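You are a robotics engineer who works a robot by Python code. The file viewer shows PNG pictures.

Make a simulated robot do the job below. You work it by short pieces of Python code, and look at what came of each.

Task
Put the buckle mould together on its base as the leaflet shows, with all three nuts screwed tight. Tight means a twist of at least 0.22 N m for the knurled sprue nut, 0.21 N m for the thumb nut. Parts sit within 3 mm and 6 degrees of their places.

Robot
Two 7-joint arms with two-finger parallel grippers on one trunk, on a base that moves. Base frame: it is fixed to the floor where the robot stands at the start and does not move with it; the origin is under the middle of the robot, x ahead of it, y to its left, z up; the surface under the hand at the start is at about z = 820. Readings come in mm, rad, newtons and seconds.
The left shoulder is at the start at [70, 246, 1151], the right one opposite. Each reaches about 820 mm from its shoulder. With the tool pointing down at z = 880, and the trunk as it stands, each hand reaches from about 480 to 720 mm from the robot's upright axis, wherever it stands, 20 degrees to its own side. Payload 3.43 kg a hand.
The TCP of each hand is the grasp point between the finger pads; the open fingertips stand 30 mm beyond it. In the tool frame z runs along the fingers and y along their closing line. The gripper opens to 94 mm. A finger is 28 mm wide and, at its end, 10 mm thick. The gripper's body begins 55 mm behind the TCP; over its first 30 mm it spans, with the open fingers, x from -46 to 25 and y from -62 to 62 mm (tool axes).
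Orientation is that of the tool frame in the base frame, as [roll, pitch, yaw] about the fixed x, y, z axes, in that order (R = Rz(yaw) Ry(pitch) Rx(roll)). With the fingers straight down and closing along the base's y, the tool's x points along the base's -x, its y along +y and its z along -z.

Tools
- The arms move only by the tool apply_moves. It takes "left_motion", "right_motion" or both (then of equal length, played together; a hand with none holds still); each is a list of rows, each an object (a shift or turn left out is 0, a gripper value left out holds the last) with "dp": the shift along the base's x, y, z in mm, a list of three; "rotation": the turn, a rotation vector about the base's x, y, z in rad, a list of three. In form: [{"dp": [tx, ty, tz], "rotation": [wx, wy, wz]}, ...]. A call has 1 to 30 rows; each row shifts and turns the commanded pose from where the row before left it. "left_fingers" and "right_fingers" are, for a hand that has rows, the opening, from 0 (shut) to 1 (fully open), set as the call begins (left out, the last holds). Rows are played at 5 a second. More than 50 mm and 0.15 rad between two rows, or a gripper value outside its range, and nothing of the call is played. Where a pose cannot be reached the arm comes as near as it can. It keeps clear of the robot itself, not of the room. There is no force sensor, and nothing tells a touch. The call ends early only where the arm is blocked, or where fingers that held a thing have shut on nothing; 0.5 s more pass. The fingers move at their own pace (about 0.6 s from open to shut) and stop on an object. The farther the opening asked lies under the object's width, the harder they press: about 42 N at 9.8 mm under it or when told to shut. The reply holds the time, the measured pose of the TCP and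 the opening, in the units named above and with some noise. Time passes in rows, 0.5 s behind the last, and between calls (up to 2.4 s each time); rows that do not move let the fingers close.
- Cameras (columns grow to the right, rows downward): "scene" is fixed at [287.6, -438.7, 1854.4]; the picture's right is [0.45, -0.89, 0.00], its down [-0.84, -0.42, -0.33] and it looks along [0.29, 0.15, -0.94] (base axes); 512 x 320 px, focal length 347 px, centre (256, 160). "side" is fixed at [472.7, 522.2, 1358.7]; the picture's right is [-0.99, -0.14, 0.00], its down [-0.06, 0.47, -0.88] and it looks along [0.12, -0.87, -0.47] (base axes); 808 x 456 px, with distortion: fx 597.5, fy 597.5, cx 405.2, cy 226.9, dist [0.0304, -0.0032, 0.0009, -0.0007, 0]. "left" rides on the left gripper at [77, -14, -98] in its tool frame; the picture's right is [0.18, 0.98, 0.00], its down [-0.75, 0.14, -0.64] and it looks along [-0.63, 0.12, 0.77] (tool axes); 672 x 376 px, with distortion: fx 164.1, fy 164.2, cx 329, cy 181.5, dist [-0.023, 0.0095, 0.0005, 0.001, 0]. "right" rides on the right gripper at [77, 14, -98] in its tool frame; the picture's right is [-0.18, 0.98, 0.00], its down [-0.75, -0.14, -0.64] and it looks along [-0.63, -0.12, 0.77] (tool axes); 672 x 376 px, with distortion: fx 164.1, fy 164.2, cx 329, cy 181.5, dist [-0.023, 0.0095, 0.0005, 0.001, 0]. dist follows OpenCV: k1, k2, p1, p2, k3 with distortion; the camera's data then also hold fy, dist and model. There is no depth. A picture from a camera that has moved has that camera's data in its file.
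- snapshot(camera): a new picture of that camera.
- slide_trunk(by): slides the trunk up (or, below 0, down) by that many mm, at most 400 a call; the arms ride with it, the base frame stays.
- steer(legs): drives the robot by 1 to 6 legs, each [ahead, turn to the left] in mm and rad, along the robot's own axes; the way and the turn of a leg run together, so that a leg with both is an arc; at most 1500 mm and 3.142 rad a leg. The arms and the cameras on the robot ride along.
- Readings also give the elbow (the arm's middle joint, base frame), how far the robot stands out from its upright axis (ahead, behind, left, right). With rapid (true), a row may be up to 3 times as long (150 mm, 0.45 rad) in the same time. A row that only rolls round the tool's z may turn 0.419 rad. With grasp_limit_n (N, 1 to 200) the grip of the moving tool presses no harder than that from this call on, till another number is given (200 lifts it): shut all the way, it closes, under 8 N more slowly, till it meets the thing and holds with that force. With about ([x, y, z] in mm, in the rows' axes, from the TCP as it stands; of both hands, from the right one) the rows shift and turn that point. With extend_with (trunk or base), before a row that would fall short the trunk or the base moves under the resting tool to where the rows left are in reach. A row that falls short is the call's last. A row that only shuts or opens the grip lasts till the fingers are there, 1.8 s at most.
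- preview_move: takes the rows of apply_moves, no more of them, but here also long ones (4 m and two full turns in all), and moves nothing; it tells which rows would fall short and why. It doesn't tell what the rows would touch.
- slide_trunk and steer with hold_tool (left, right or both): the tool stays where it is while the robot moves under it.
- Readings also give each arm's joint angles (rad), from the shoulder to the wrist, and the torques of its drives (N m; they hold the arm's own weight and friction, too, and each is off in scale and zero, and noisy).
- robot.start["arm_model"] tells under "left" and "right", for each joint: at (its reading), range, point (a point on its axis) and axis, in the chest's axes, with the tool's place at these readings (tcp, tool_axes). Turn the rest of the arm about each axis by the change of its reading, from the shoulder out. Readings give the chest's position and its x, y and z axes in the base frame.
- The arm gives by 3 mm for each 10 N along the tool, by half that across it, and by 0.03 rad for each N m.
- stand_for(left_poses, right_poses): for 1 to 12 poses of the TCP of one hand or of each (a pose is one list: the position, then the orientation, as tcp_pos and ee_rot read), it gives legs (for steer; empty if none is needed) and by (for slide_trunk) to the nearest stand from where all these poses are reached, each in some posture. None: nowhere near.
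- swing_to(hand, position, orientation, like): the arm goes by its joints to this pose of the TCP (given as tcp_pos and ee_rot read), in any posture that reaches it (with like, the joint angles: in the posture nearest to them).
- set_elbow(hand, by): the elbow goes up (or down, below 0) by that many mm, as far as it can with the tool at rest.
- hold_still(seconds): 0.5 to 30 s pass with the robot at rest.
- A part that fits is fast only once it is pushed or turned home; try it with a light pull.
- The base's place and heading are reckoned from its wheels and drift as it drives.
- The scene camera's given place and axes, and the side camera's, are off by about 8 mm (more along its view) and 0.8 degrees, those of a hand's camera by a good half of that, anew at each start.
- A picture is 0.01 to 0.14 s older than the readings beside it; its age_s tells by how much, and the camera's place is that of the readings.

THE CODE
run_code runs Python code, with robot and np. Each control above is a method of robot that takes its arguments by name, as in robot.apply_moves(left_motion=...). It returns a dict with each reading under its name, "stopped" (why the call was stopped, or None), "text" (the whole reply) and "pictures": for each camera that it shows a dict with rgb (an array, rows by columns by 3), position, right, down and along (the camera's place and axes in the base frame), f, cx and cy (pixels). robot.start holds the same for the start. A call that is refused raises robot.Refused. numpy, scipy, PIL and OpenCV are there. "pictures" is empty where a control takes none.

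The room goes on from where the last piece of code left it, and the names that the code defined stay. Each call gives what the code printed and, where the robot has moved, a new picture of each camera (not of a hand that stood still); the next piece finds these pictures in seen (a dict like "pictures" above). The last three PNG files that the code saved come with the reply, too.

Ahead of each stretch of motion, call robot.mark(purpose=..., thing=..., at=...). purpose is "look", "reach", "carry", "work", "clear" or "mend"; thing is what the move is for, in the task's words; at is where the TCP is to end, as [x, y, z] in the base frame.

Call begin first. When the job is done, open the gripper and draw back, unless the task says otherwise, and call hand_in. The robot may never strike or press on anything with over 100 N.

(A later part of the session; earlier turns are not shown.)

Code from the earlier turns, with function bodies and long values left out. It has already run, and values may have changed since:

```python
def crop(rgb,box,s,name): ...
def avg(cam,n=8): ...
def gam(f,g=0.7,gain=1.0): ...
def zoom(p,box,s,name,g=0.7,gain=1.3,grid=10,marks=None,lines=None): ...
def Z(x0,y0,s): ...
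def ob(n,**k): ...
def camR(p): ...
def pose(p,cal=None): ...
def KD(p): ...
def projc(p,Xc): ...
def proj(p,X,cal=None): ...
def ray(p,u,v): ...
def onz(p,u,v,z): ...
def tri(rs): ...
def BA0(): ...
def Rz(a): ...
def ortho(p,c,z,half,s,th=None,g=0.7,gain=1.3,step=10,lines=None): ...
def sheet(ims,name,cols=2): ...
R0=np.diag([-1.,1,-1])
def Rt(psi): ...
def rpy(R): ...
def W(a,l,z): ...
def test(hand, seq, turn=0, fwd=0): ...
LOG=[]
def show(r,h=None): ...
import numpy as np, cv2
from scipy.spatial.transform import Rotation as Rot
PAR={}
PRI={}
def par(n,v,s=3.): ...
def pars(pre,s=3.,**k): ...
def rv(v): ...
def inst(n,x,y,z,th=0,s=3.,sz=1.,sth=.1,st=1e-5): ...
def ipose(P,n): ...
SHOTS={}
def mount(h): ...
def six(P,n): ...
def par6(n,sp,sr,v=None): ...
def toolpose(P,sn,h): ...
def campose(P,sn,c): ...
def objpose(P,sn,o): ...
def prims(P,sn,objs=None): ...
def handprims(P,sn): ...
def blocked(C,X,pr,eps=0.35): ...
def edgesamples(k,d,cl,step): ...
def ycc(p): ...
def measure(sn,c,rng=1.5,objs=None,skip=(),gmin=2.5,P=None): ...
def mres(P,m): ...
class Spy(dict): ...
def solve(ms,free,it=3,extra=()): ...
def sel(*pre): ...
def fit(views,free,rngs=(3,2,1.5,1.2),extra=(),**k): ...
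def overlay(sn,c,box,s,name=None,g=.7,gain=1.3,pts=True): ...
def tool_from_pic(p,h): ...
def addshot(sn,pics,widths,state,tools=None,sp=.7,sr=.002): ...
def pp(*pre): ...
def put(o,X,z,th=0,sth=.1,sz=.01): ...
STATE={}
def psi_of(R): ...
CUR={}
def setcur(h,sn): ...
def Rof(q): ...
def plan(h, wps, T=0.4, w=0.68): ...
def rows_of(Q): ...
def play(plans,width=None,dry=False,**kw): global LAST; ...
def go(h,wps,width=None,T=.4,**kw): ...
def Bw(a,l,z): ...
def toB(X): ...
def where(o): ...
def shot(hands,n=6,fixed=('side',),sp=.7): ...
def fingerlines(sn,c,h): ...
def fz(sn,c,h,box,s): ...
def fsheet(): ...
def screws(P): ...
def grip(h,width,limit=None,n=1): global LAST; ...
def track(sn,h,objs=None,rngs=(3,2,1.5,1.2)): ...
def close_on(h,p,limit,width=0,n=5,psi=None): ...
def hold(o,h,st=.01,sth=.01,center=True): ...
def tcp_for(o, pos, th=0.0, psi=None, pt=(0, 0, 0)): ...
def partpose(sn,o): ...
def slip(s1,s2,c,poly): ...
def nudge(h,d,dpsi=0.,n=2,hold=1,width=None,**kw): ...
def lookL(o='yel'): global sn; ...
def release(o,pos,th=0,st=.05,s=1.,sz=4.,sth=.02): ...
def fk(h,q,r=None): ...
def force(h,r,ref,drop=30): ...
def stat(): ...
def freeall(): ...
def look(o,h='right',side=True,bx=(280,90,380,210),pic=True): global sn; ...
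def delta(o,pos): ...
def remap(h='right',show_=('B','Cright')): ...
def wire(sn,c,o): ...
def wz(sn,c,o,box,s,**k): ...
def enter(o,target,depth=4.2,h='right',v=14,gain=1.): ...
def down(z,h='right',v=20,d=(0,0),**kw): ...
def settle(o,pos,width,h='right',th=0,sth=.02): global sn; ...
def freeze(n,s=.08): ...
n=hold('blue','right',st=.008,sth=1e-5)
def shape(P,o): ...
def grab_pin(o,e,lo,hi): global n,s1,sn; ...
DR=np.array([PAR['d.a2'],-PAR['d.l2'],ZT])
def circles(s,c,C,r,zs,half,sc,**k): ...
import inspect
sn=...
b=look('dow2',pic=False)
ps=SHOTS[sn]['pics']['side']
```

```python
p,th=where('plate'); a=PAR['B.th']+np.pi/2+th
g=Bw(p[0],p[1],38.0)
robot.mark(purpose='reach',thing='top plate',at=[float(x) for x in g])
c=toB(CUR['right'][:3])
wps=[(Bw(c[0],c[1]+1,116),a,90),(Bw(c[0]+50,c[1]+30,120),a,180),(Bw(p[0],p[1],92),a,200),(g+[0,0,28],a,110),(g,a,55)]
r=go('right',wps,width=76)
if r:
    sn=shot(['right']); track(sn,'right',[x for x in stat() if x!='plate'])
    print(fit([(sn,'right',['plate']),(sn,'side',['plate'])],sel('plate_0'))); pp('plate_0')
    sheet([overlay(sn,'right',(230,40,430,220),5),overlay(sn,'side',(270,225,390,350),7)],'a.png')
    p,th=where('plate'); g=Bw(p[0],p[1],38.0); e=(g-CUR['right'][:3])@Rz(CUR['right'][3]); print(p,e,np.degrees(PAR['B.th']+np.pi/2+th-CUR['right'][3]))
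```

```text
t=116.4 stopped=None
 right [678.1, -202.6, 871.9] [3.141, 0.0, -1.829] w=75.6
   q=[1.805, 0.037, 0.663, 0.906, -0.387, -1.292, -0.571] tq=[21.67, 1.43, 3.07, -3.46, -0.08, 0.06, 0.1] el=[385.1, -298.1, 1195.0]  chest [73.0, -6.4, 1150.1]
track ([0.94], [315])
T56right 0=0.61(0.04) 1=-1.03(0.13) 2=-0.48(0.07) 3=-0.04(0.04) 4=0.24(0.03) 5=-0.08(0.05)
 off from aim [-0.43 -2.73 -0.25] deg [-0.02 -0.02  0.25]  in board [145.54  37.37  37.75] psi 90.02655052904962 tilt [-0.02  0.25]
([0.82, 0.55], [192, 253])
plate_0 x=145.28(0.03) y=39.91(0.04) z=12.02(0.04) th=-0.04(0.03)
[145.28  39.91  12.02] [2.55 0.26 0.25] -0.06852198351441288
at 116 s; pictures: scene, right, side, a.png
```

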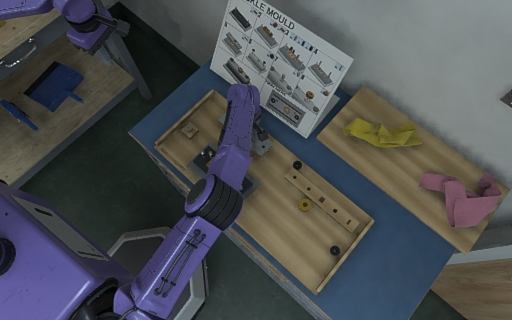

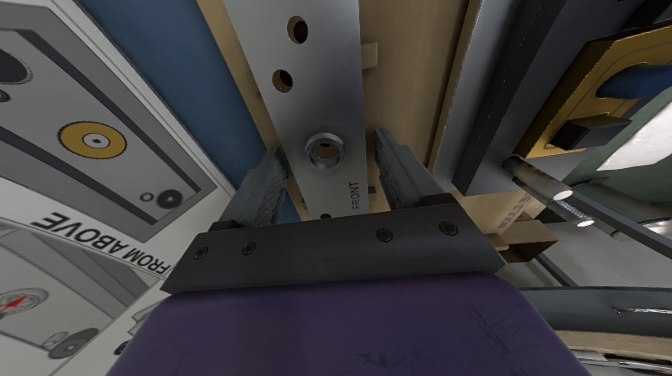

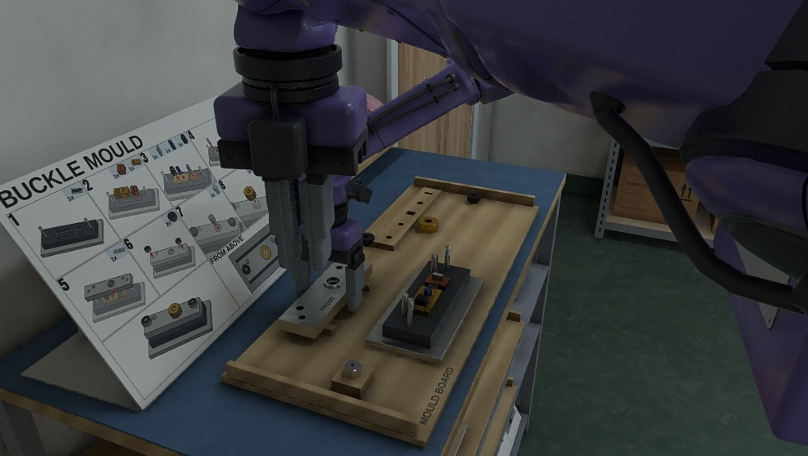

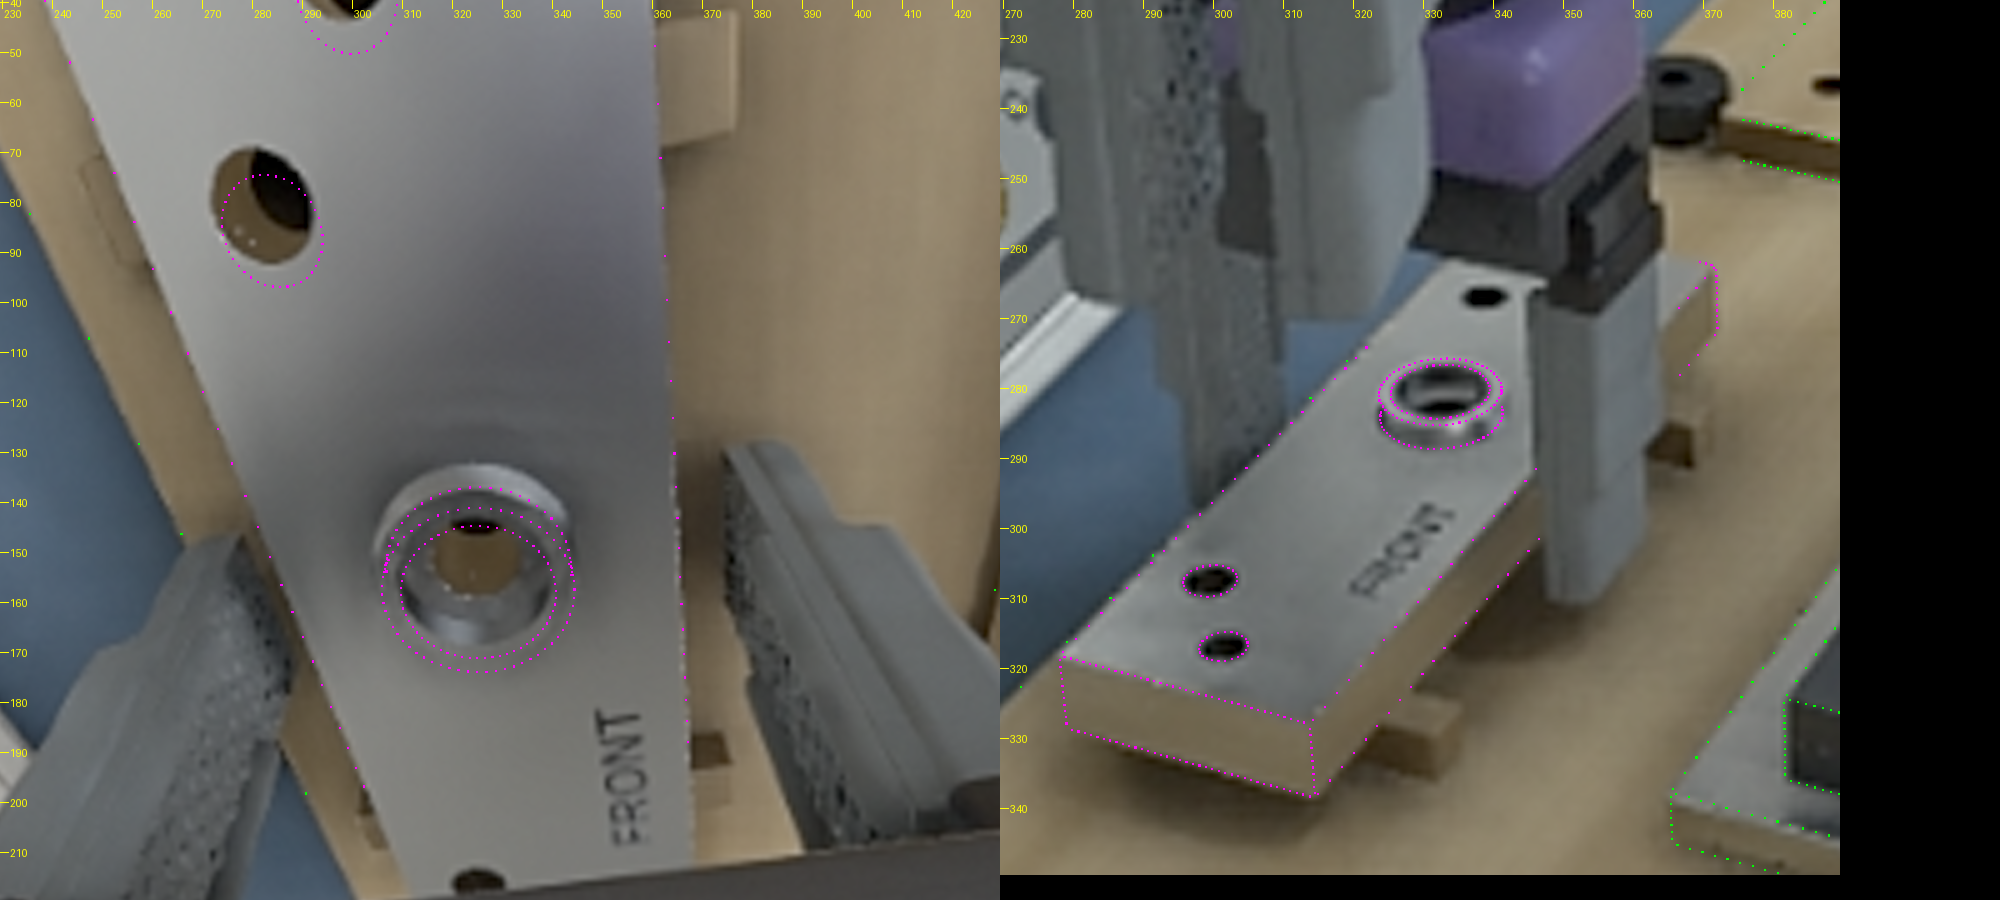

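```python
cmd=SHOTS[sn]['cmd']['right'].copy()
for k in sel('T'+sn+'right'): print(k,PAR[k],PRI[k])
for i in range(3): PRI['T%sright.%d'%(sn,i)]=(0,2.)
print(fit([(sn,'right',['plate'])],sel('T'+sn+'right'),rngs=(7,5,3)))
print(fit([(sn,'right')],sel('T'+sn+'right'),rngs=(3,2,1.5,1.2))); pp('T'+sn+'right'); setcur('right',sn); print(toB(CUR['right'][:3]),CUR['right']-cmd)
overlay(sn,'right',(100,0,672,300),3.4).save('a.png')
```

```text
T56right.0 0.605740987481846 (0.0, 0.7)
T56right.1 -1.0266608320200743 (0.0, 0.7)
T56right.2 -0.4805082639702914 (0.0, 0.7)
T56right.3 -0.0006153677102316839 (0.0, 0.002)
T56right.4 0.00413307132862059 (0.0, 0.002)
T56right.5 -0.001319865047705987 (0.0, 0.002)
([0.78], [271])
([0.77], [654])
T56right 0=1.29(0.01) 1=1.48(0.02) 2=-0.51(0.04) 3=-0.10(0.02) 4=0.27(0.02) 5=-0.15(0.01)
[145.56  39.97  37.72] [ 0.25 -0.22 -0.28 -0.   -0.    0.  ]
at 116 s; pictures: a.png
```

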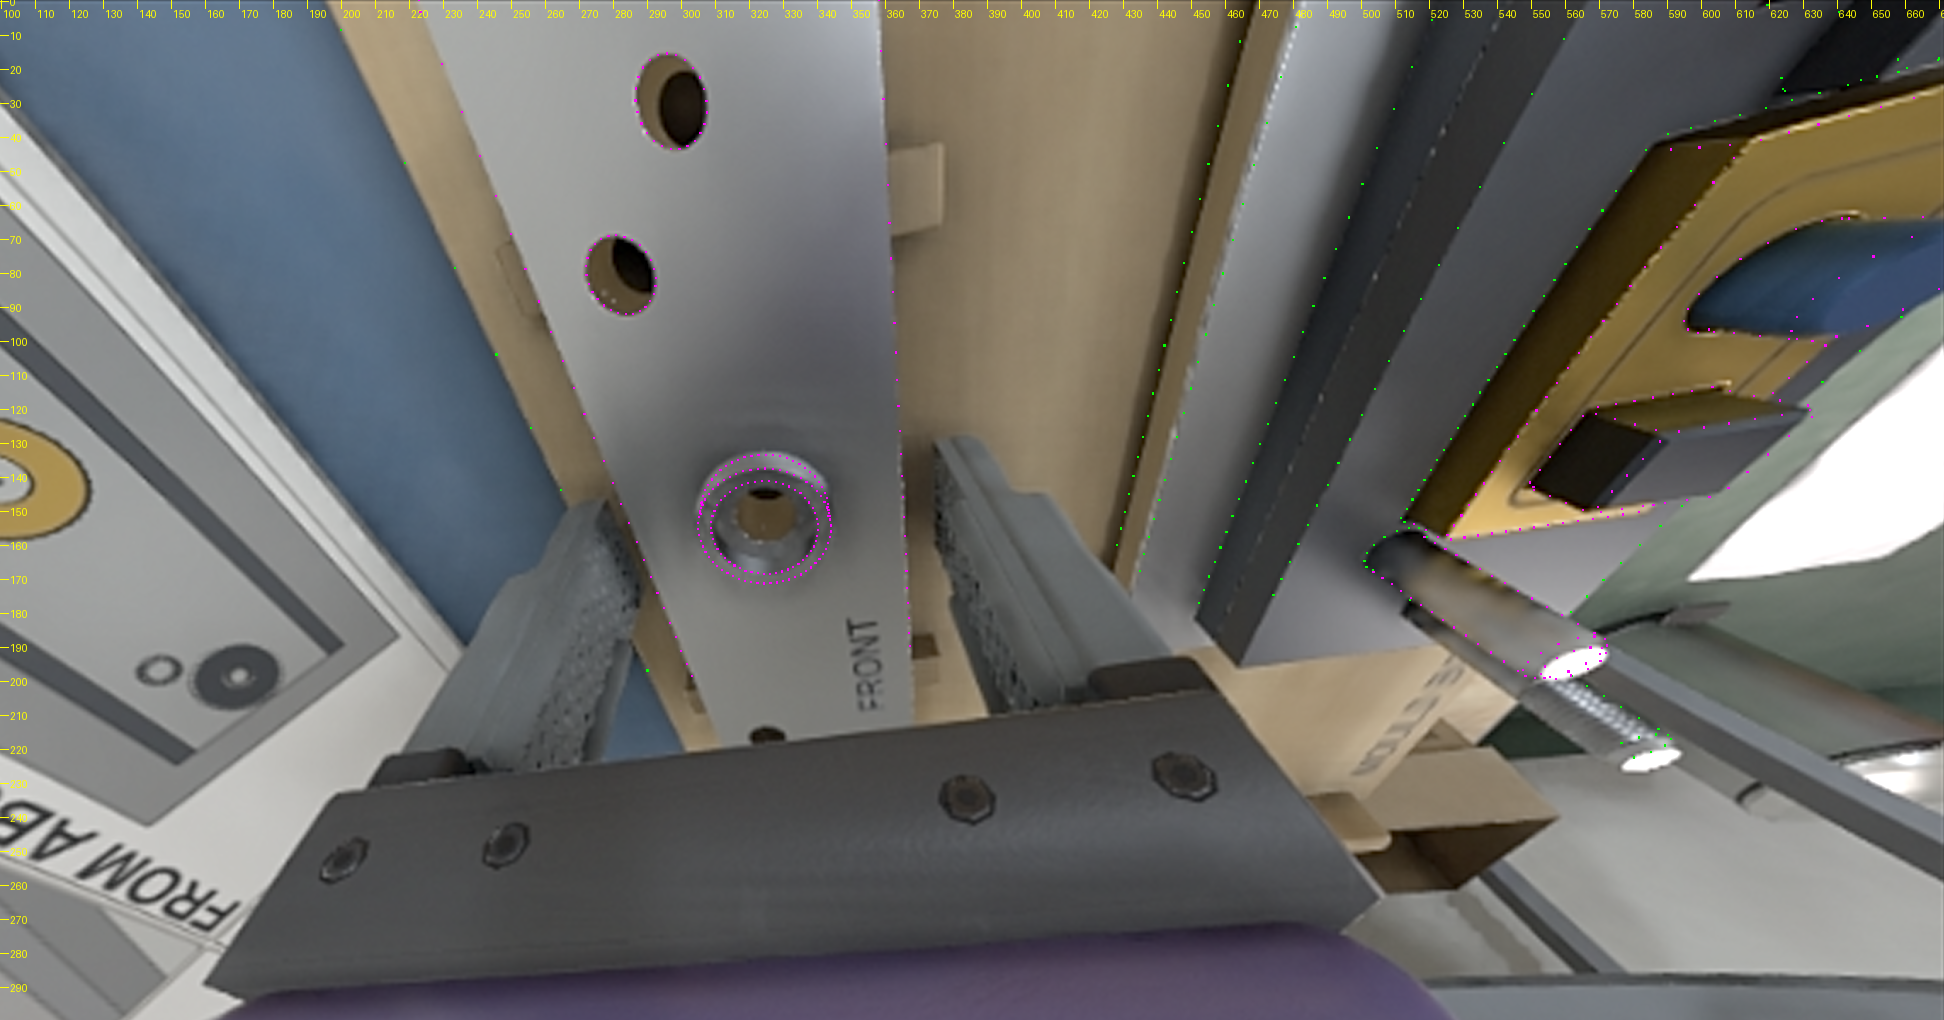

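```python
s56=sn
ref=LOG[-1]
grip('right',0,200)
sn=shot(['right'],sp=2.)
for i in range(6): PAR['T%sright.%d'%(sn,i)]=PAR['T56right.%d'%i]
track(sn,'right',rngs=(4,3,2,1.5,1.2))
n=hold('plate','right',st=.01,sth=.004); pp(n)
overlay(sn,'right',(100,0,672,300),3.4).save('a.png')
ims=[]
for s_,c_,C,half,sc in [('55','right',(0,-77),14,16),('52','right',(0,-77),14,16),('56','right',(0,77),16,14),('56','side',(0,77),9,25),('56','side',(0,-77),9,25),('49','side',(0,-77),9,25)]:
    ims+=circles(s_,c_,C,3.0,[73,74.3,75.5],half,sc)
sheet(ims,'b.png',4)
```

```text
t=117.3 stopped=None
 right [677.8, -202.7, 871.9] [3.141, 0.0, -1.829] w=56.1
   q=[1.805, 0.037, 0.663, 0.908, -0.389, -1.29, -0.571] tq=[21.84, 2.08, 3.63, -4.05, 0.35, 0.22, 0.06] el=[385.1, -298.1, 1195.0]  chest [72.7, -6.5, 1150.1]
track ([0.8], [644])
T57right 0=1.17(0.01) 1=1.67(0.02) 2=-0.95(0.04) 3=-0.12(0.02) 4=0.29(0.02) 5=-0.14(0.01)
 off from aim [-0.4   0.06 -0.38] deg [ 0.   -0.09 -0.04]  in board [145.15  39.93  37.33] psi 89.95114589351897 tilt [-0.17  0.24]
held [  0.09  -0.21 -25.31] -89.99349537993984
plate_h57 x=0.09(0.00) y=0.00(0.00) z=-25.31(0.00) th=-90.00(0.00) rx=0.00(0.00) ry=0.00(0.00)
at 117 s; pictures: scene, right, side, a.png, b.png
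```

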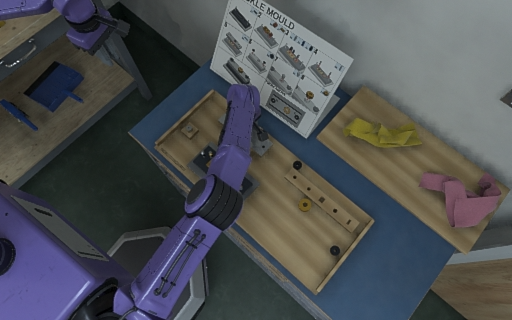

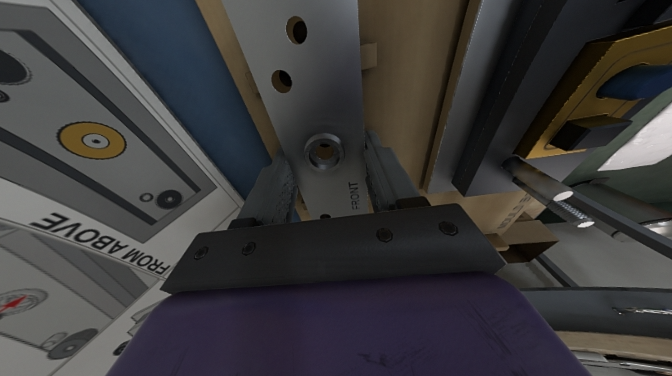

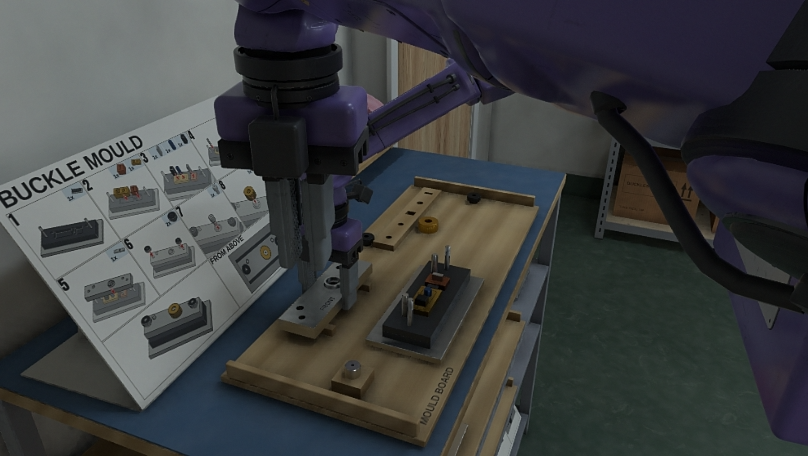

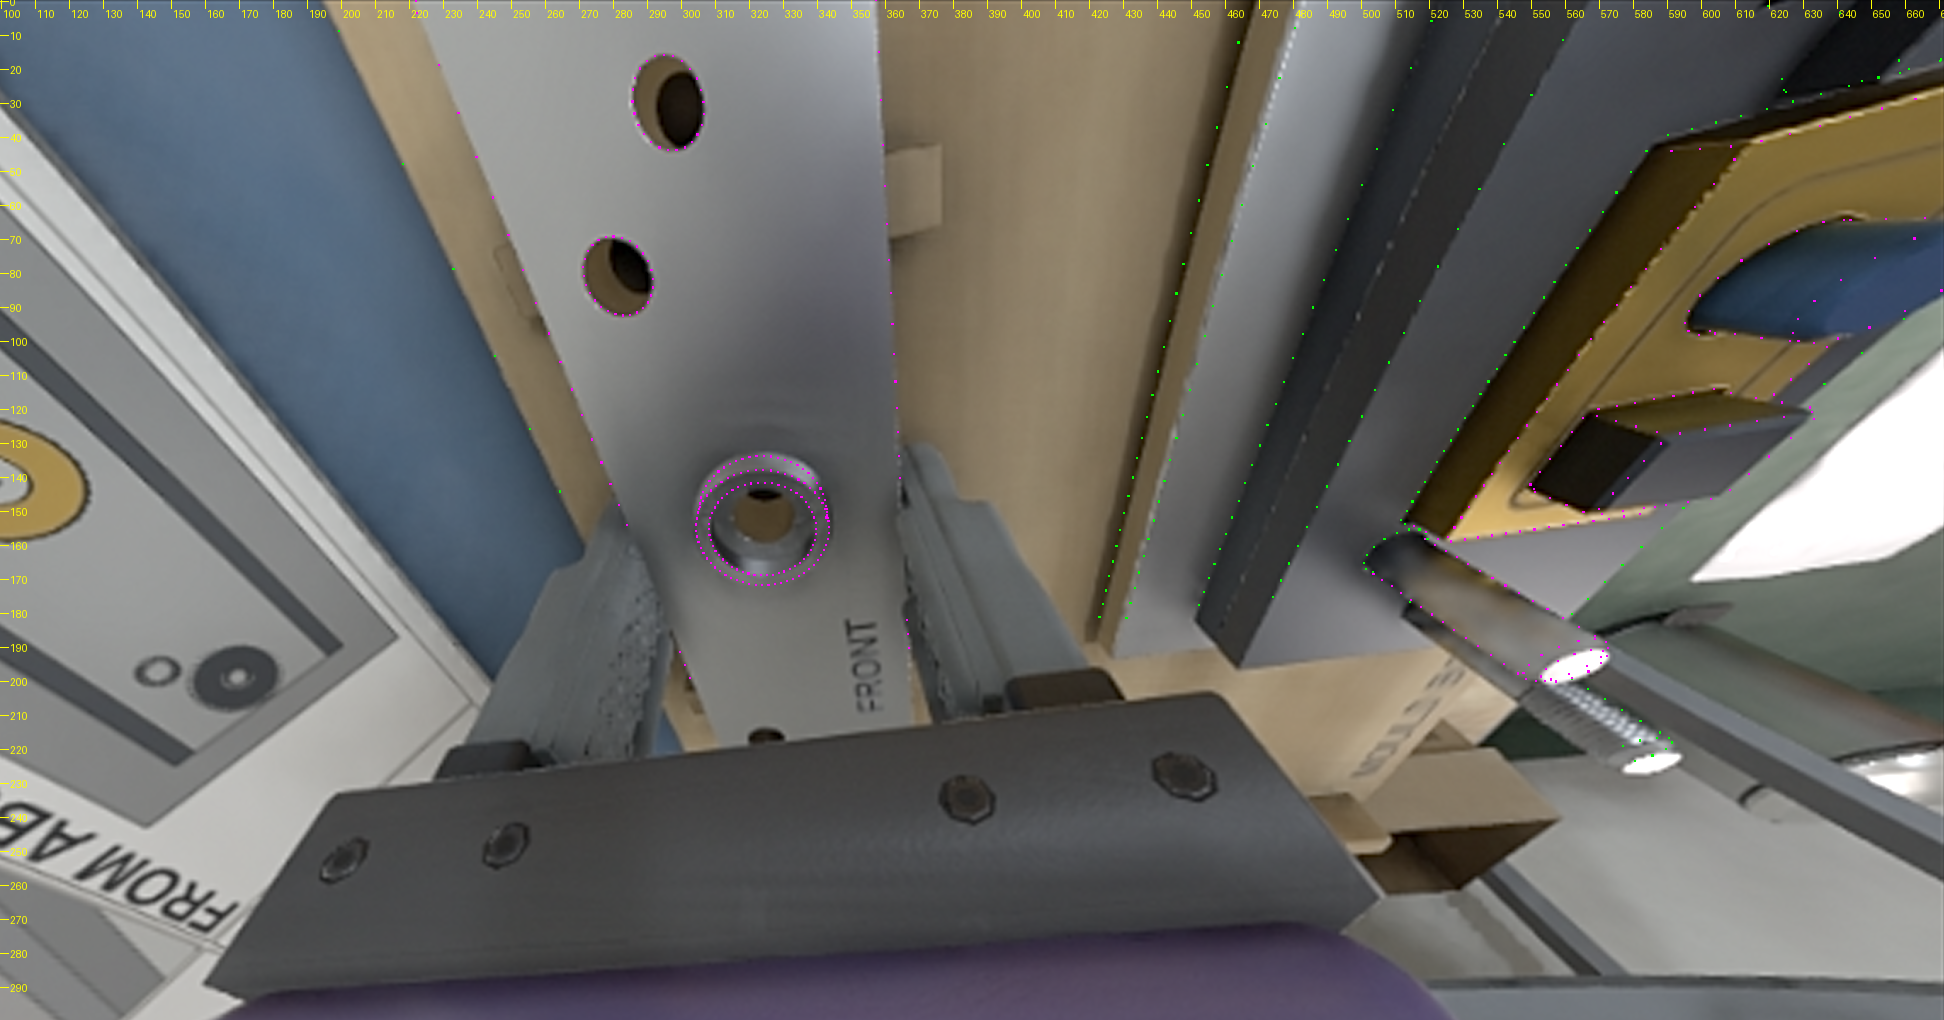

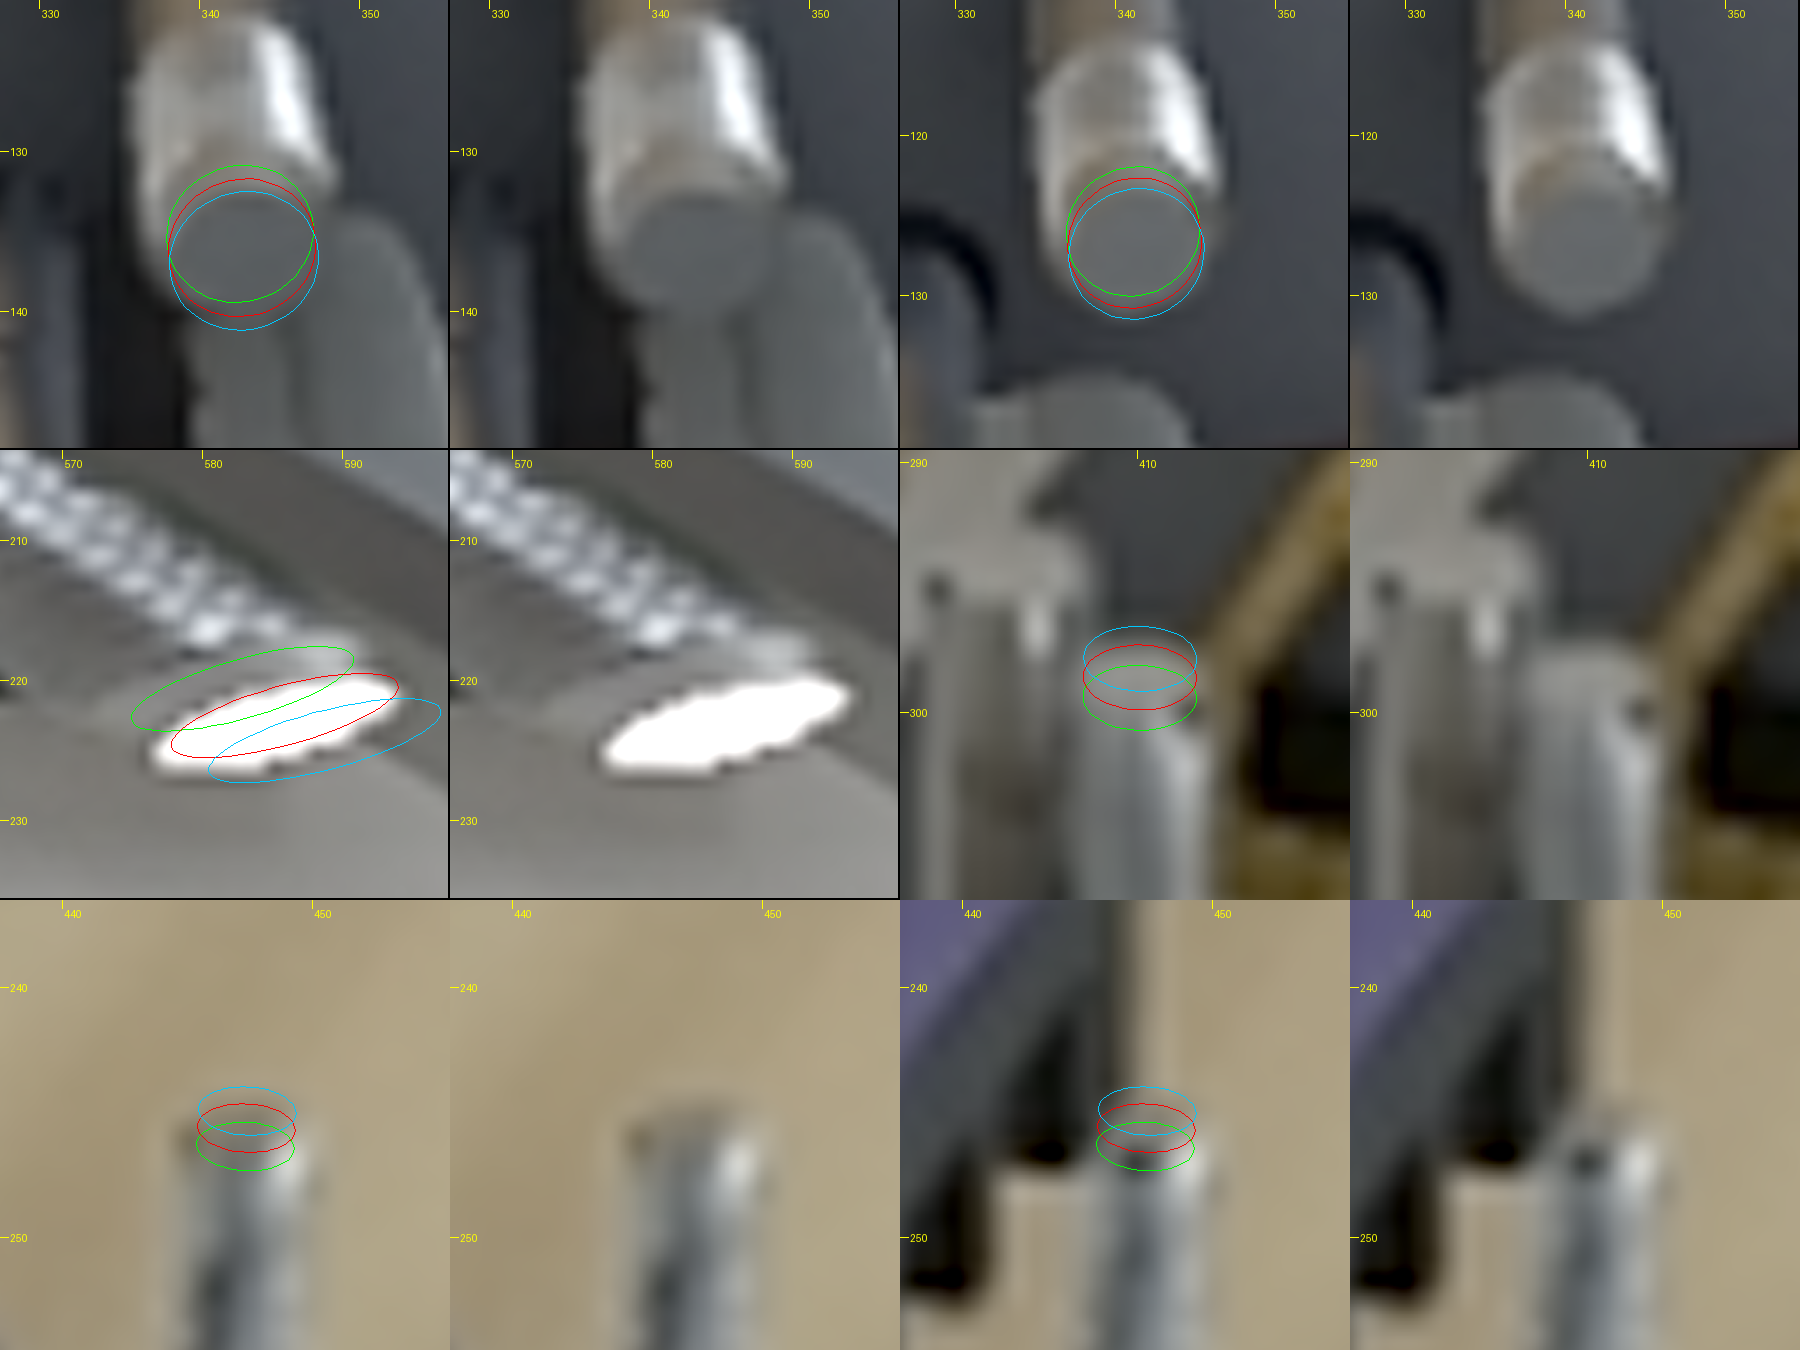

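```python
t,a=tcp_for('plate',(0,0,40.2))
robot.mark(purpose='carry',thing='top plate',at=[float(x) for x in t])
c=CUR['right'][:3].copy()
m,_=tcp_for('plate',(110,30,75))
r=go('right',[(c+[0,0,12],a,35),(c+[0,0,35],a,80),(m,a,110)])
if r:
    print(force('right',LOG[-1],ref))
    sn=shot(['right'],sp=2.)
    for i in range(6): PAR['T%sright.%d'%(sn,i)]=PAR['T56right.%d'%i]*.7
    track(sn,'right',stat(),rngs=(4,3,2,1.5))
    print(fit([(sn,'right'),(sn,'side',['plate'])],sel(n,'T'+sn+'right'),rngs=(3,2,1.5,1.2))); pp(n); b=partpose(sn,'plate'); setcur('right',sn)
    sheet([overlay(sn,'right',(200,0,600,260),2.6),overlay(sn,'side',(280,200,480,360),4.4)],'a.png')
```

```text
t=120.2 stopped=None
 right [641.5, -203.8, 933.8] [-3.14, 0.006, -1.827] w=56.1
   q=[2.046, 0.152, 0.679, 1.239, -0.41, -1.272, -0.471] tq=[28.41, 2.96, 6.12, -5.88, 0.14, -0.06, 0.1] el=[360.4, -329.7, 1261.0]  chest [73.8, -6.2, 1149.4]
[  1.63   0.11 -13.77]
track ([0.97], [699])
T58right 0=-0.01(0.05) 1=2.01(0.09) 2=-0.41(0.06) 3=-0.20(0.04) 4=0.14(0.03) 5=0.08(0.03)
 off from aim [ 0.64  1.31 -0.64] deg [ 0.08 -0.02  0.07]  in board [110.28  31.34  99.67] psi 90.07643243561519 tilt [-0.02  0.07]
([0.79, 0.45], [934, 225])
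plate_h57 x=0.14(0.03) y=-0.07(0.04) z=-25.29(0.06) th=-89.91(0.03) rx=0.21(0.11) ry=-0.38(0.06)
  plate in board [110.34  31.34  74.45] yaw 0.12 axis leans (deg, a l) [ 0.25 -0.37]
at 120 s; pictures: scene, right, side
```

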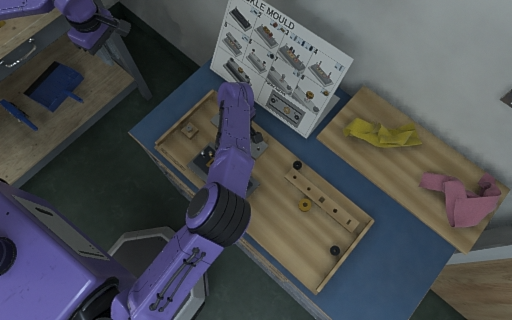

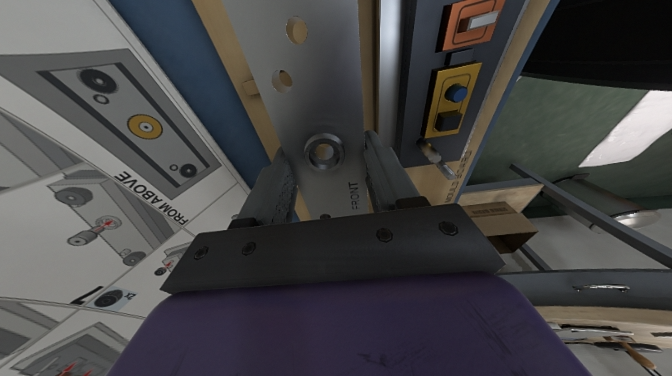

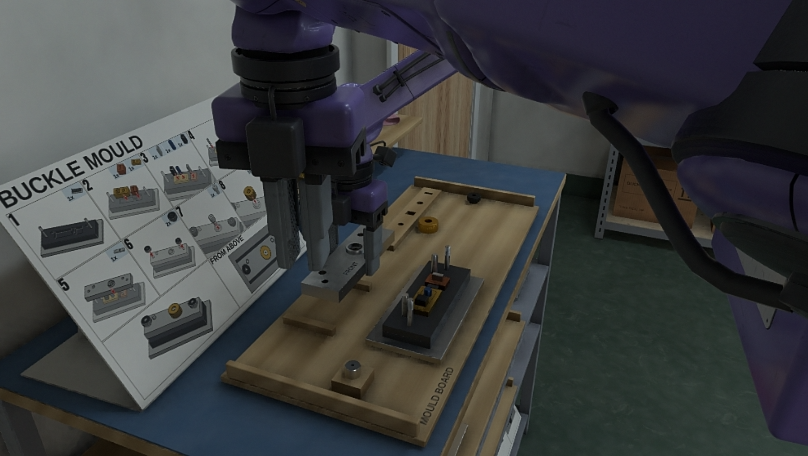

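```python
def level_pose(o,pos,th=0.):
    # hand pose (pos, psi, tilt) that puts the held part at pos, level, with yaw th
    h,nn=STATE[o]; R,t=ipose(PAR,nn); Rb,tb=ipose(PAR,'B')
    Rh=Rb@Rz(th)@R.T; p=Bw(*pos)-Rh@t; Rtool=Rh@R0.T
    a=psi_of(Rtool); a+=2*np.pi*np.round((CUR[h][3]-a)/(2*np.pi))
    return p,a,Rot.from_matrix(Rtool@Rt(a).T).as_rotvec()[:2]
t,a,tl=level_pose('plate',(0,0,78.5)); print(t,a,np.degrees(tl),CUR['right'])
m,_,_=level_pose('plate',(62,15,87))
r=go('right',[(m,a,110,tl),(t+[0,0,7],a,90,tl),(t,a,25,tl)])
def lookP():
    global sn
    prev=sn; sn=shot(['right'],sp=1.5); c=CUR['right'].copy()
    for i in range(6): PAR['T%sright.%d'%(sn,i)]=PAR['T%sright.%d'%(prev,i)]*.6
    fit([(sn,'right',stat())],sel('T'+sn+'right'),rngs=(4,3,2))
    print(fit([(sn,'right'),(sn,'side',['plate'])],sel(n,'T'+sn+'right'),rngs=(3,2,1.5,1.2))); pp(n); pp('T'+sn+'right'); b=partpose(sn,'plate'); setcur('right',sn)
    print(' tcp',toB(CUR['right'][:3]),'off aim',(CUR['right']-c)[:3]@Rz(PAR['B.th']),np.degrees((CUR['right']-c)[3:]))
    overlay(sn,'right',(220,0,440,230),5).save('a.png'); overlay(sn,'side',(360,220,495,365),8).save('b.png'); return b
if r:
    ref=LOG[-1]; b=lookP()
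```

```text
[ 526.91 -205.27  937.57] 1.3116388859411703 [-0.42 -0.1 ] [ 641.66 -203.27  933.52    1.31   -0.      0.  ]
t=122.5 stopped=None
 right [526.7, -205.9, 938.7] [-3.139, -0.002, -1.829] w=56.1
   q=[2.34, 0.298, 0.593, 1.833, -0.567, -1.026, -0.323] tq=[22.66, 3.75, 5.99, -4.73, -0.06, 0.04, 0.17] el=[305.1, -365.5, 1327.2]  chest [73.3, -6.5, 1150.4]
([0.54, 0.47], [286, 243])
plate_h57 x=-0.01(0.03) y=-0.12(0.05) z=-25.41(0.08) th=-90.06(0.03) rx=0.14(0.12) ry=0.05(0.08)
T59right 0=0.50(0.06) 1=1.71(0.20) 2=-0.47(0.09) 3=0.02(0.06) 4=-0.10(0.03) 5=0.11(0.05)
  plate in board [-0.06 -0.65 80.16] yaw 0.03 axis leans (deg, a l) [-0.12  0.09]
 tcp [ -0.3   -0.62 105.57] off aim [-0.14 -0.65  1.78] [ 0.18  0.31 -0.14]
at 122 s; pictures: scene, right, side, a.png, b.png
```

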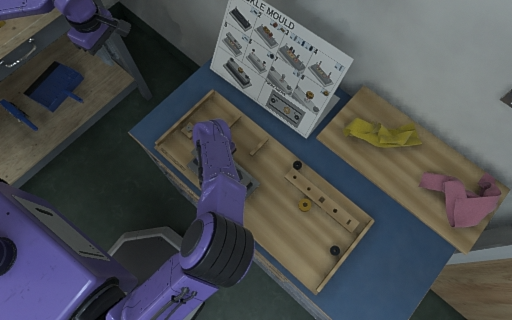

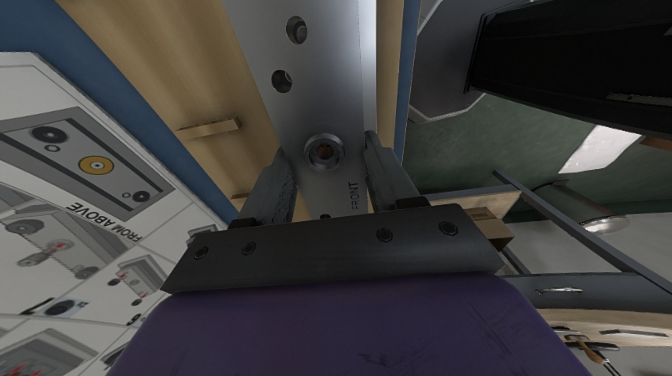

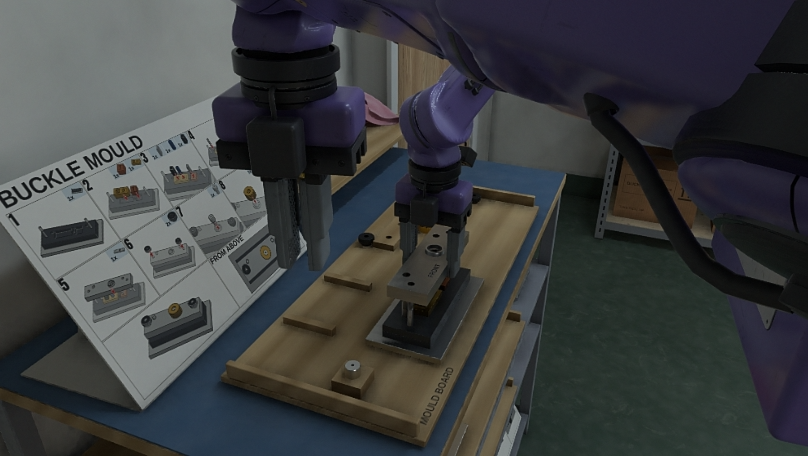

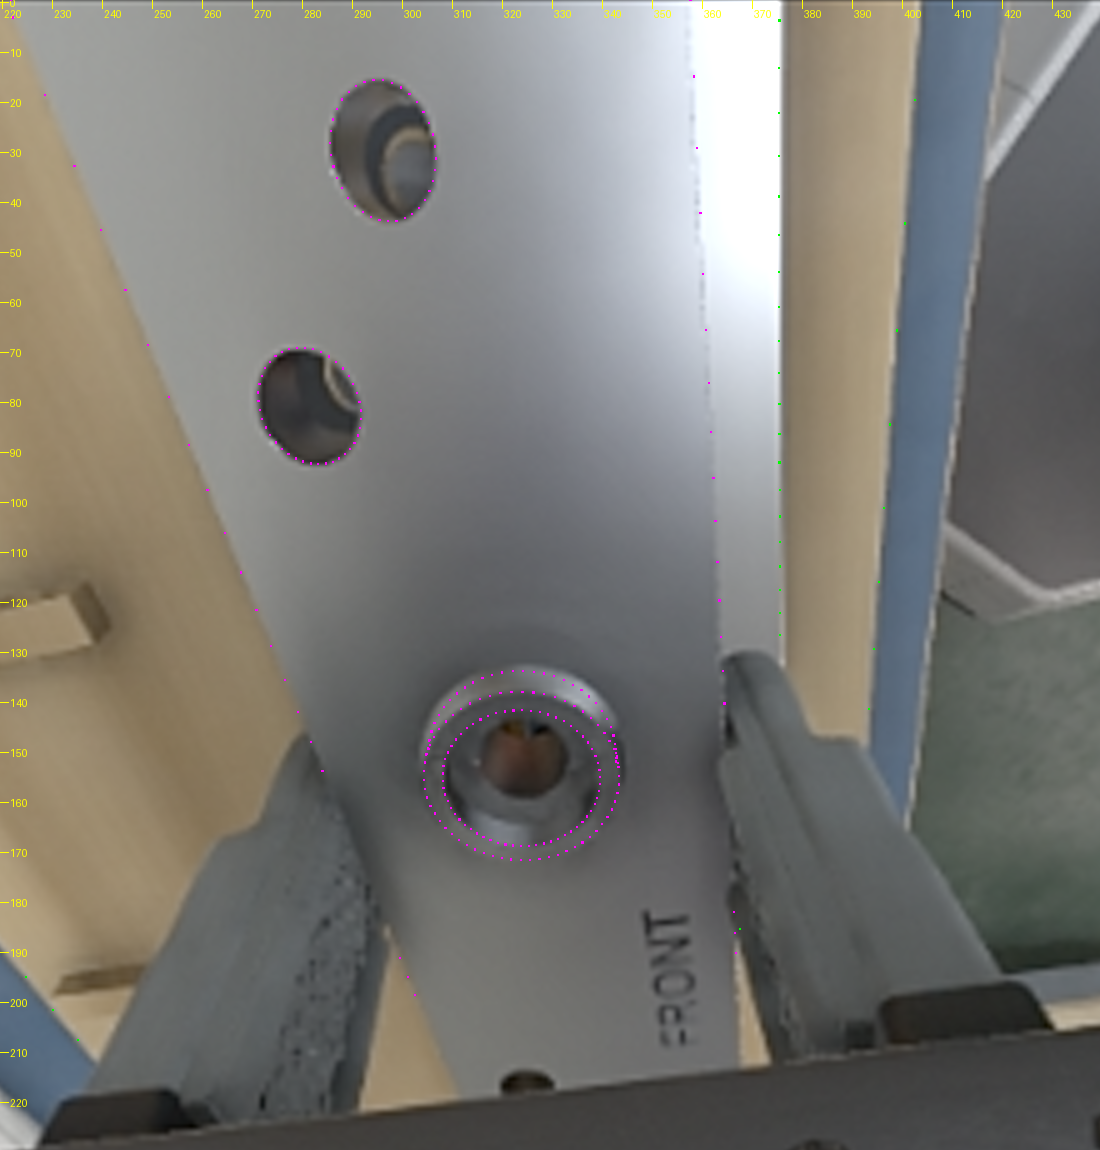

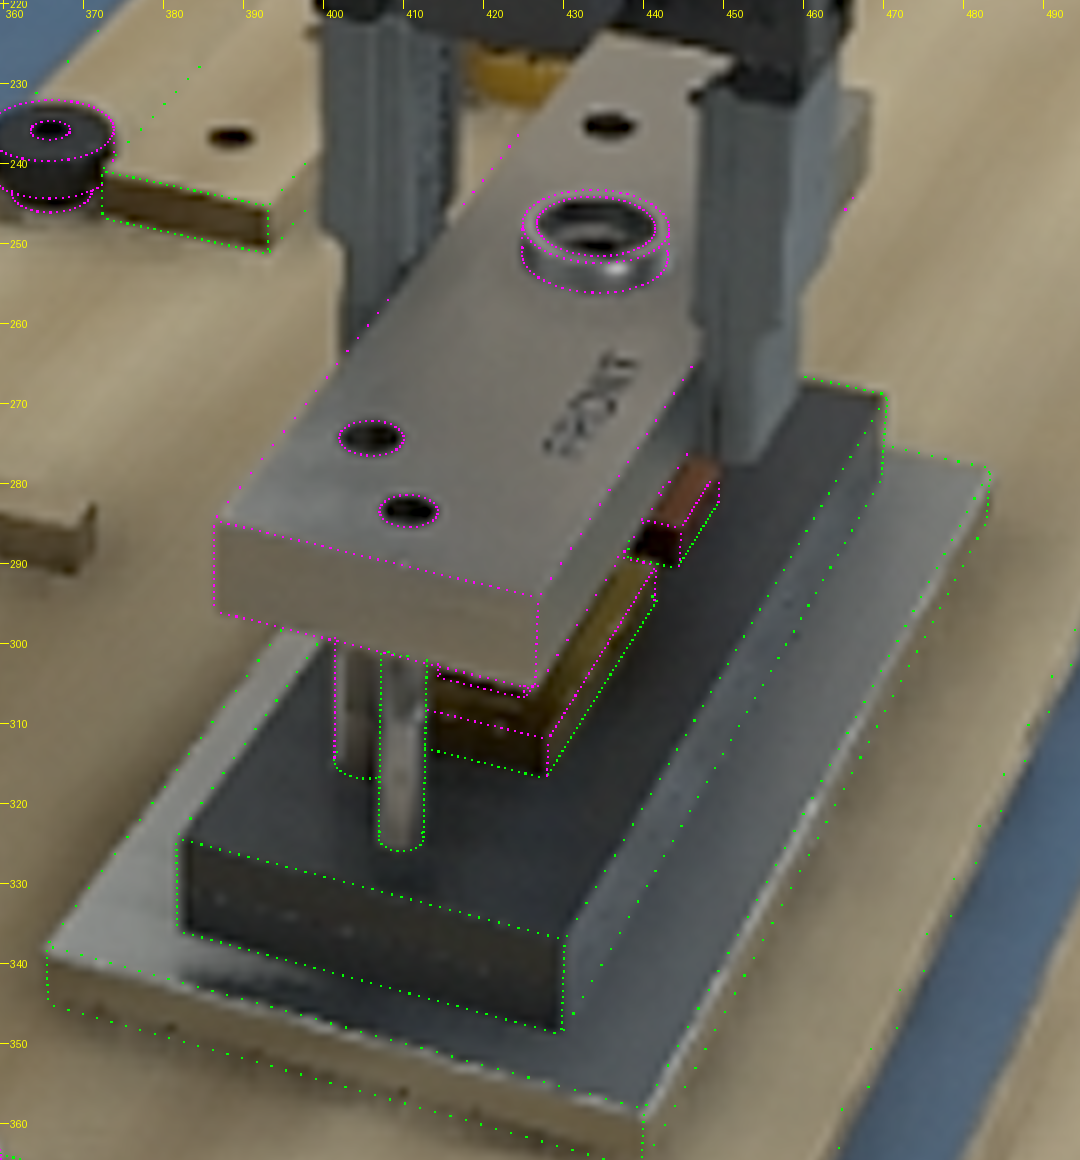

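```python
def thru():
    p=SHOTS[sn]['pics']['right']; Rc,tc=campose(PAR,sn,'right'); th=np.linspace(0,2*np.pi,60); R,t=objpose(PAR,sn,'plate')
    cb=lambda C,r,z:list(projc(p,(np.array([Bw(C[0]+r*np.cos(x),C[1]+r*np.sin(x),z) for x in th])-tc)@Rc))
    cp=lambda C,r,z:list(projc(p,(np.array([t+R@[C[0]+r*np.cos(x),C[1]+r*np.sin(x),z] for x in th])-tc)@Rc))
    d2=where('dow2')[0]
    L=[(cb((0,-77),3,74.3),(255,0,0)),(cb((0,-77),4,73.3),(255,0,0)),(cb(d2,3.76,66.5),(255,0,0)),(cb(d2,4.95,65.2),(255,0,0)),(cp((0,-77),PAR['plate.rs'],0),(0,255,0)),(cp((14,-59),PAR['plate.rd'],0),(0,255,0))]
    sheet([zoom(p,(278,10,318,50),14,None,lines=L),zoom(p,(278,10,318,50),14,None),zoom(p,(263,60,303,100),14,None,lines=L),zoom(p,(263,60,303,100),14,None)],'c.png')
thru()
```

```text
at 122 s; pictures: c.png
```

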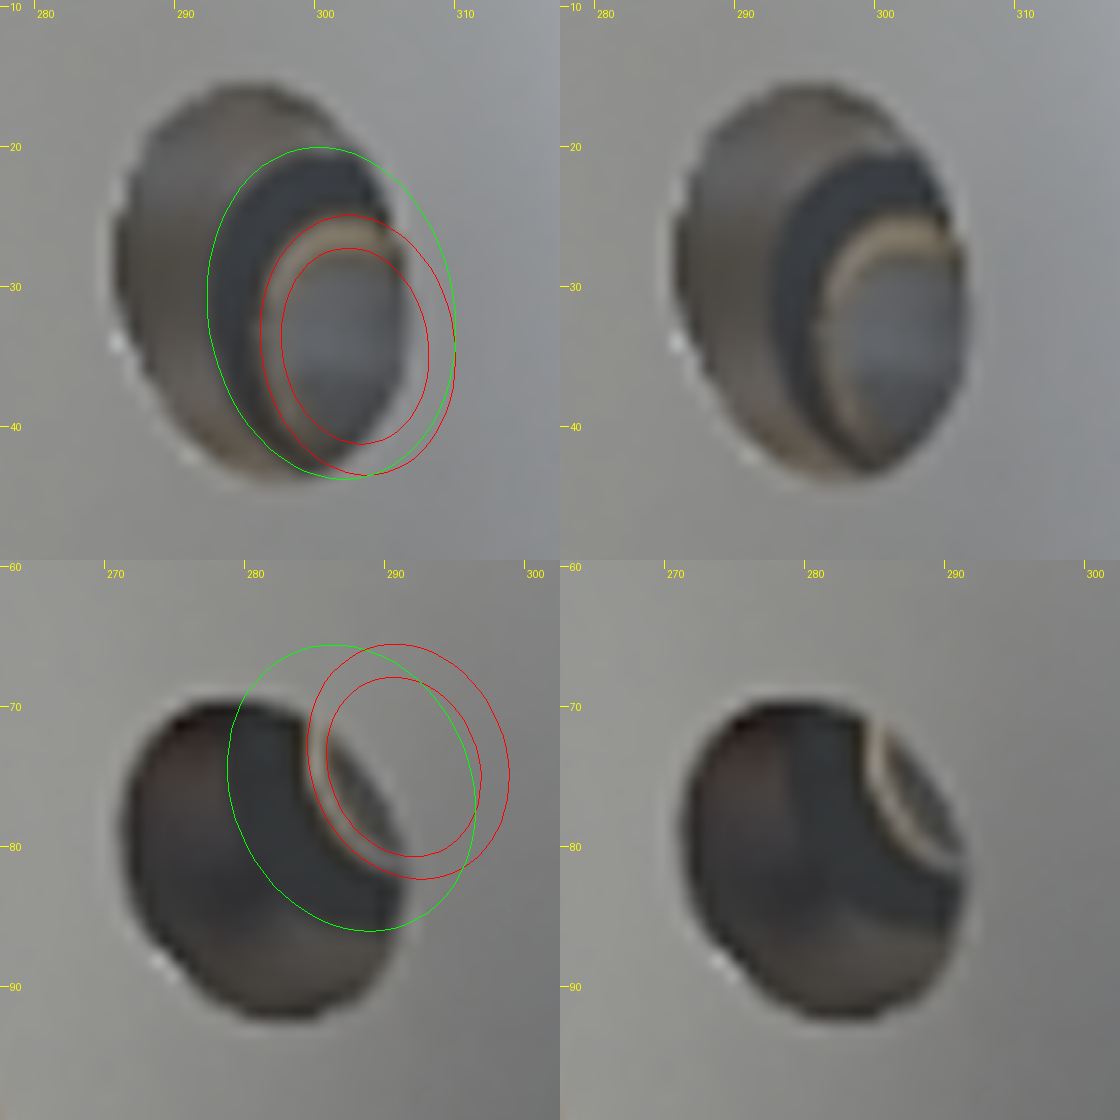

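```python
freeze(n,.15)
for k in ('rx','ry'): PRI[n+'.'+k]=(PAR[n+'.'+k],.004)
c=CUR['right'][:3].copy(); d=Rz(PAR['B.th'])@np.array([0.05,.6,0])
r=go('right',[(c+d+[0,0,-3],None,16),(c+d+[0,0,-11.5],None,16)],T=.2)
print('force',force('right',LOG[-1],ref)); b=lookP(); thru()
```

```text
t=124.0 stopped=None
 right [527.0, -204.9, 927.9] [-3.139, -0.002, -1.829] w=56.1
   q=[2.316, 0.284, 0.583, 1.831, -0.59, -0.991, -0.323] tq=[21.91, 3.48, 5.92, -4.46, 0.1, -0.05, 0.1] el=[313.6, -362.7, 1323.8]  chest [73.5, -6.5, 1150.4]
force [0.85 0.04 0.61]
([0.52, 0.44], [293, 242])
plate_h57 x=-0.01(0.03) y=-0.09(0.04) z=-25.42(0.07) th=-90.05(0.03) rx=0.25(0.11) ry=0.05(0.07)
T60right 0=-0.39(0.06) 1=1.39(0.17) 2=0.63(0.08) 3=0.07(0.05) 4=-0.06(0.03) 5=0.07(0.04)
  plate in board [-0.94  0.23 67.7 ] yaw -0.05 axis leans (deg, a l) [-0.02  0.19]
 tcp [-1.15  0.3  93.12] off aim [-0.9   0.32 -0.95] [-0.09 -0.09  0.02]
at 124 s; pictures: scene, right, side, a.png, b.png, c.png
```

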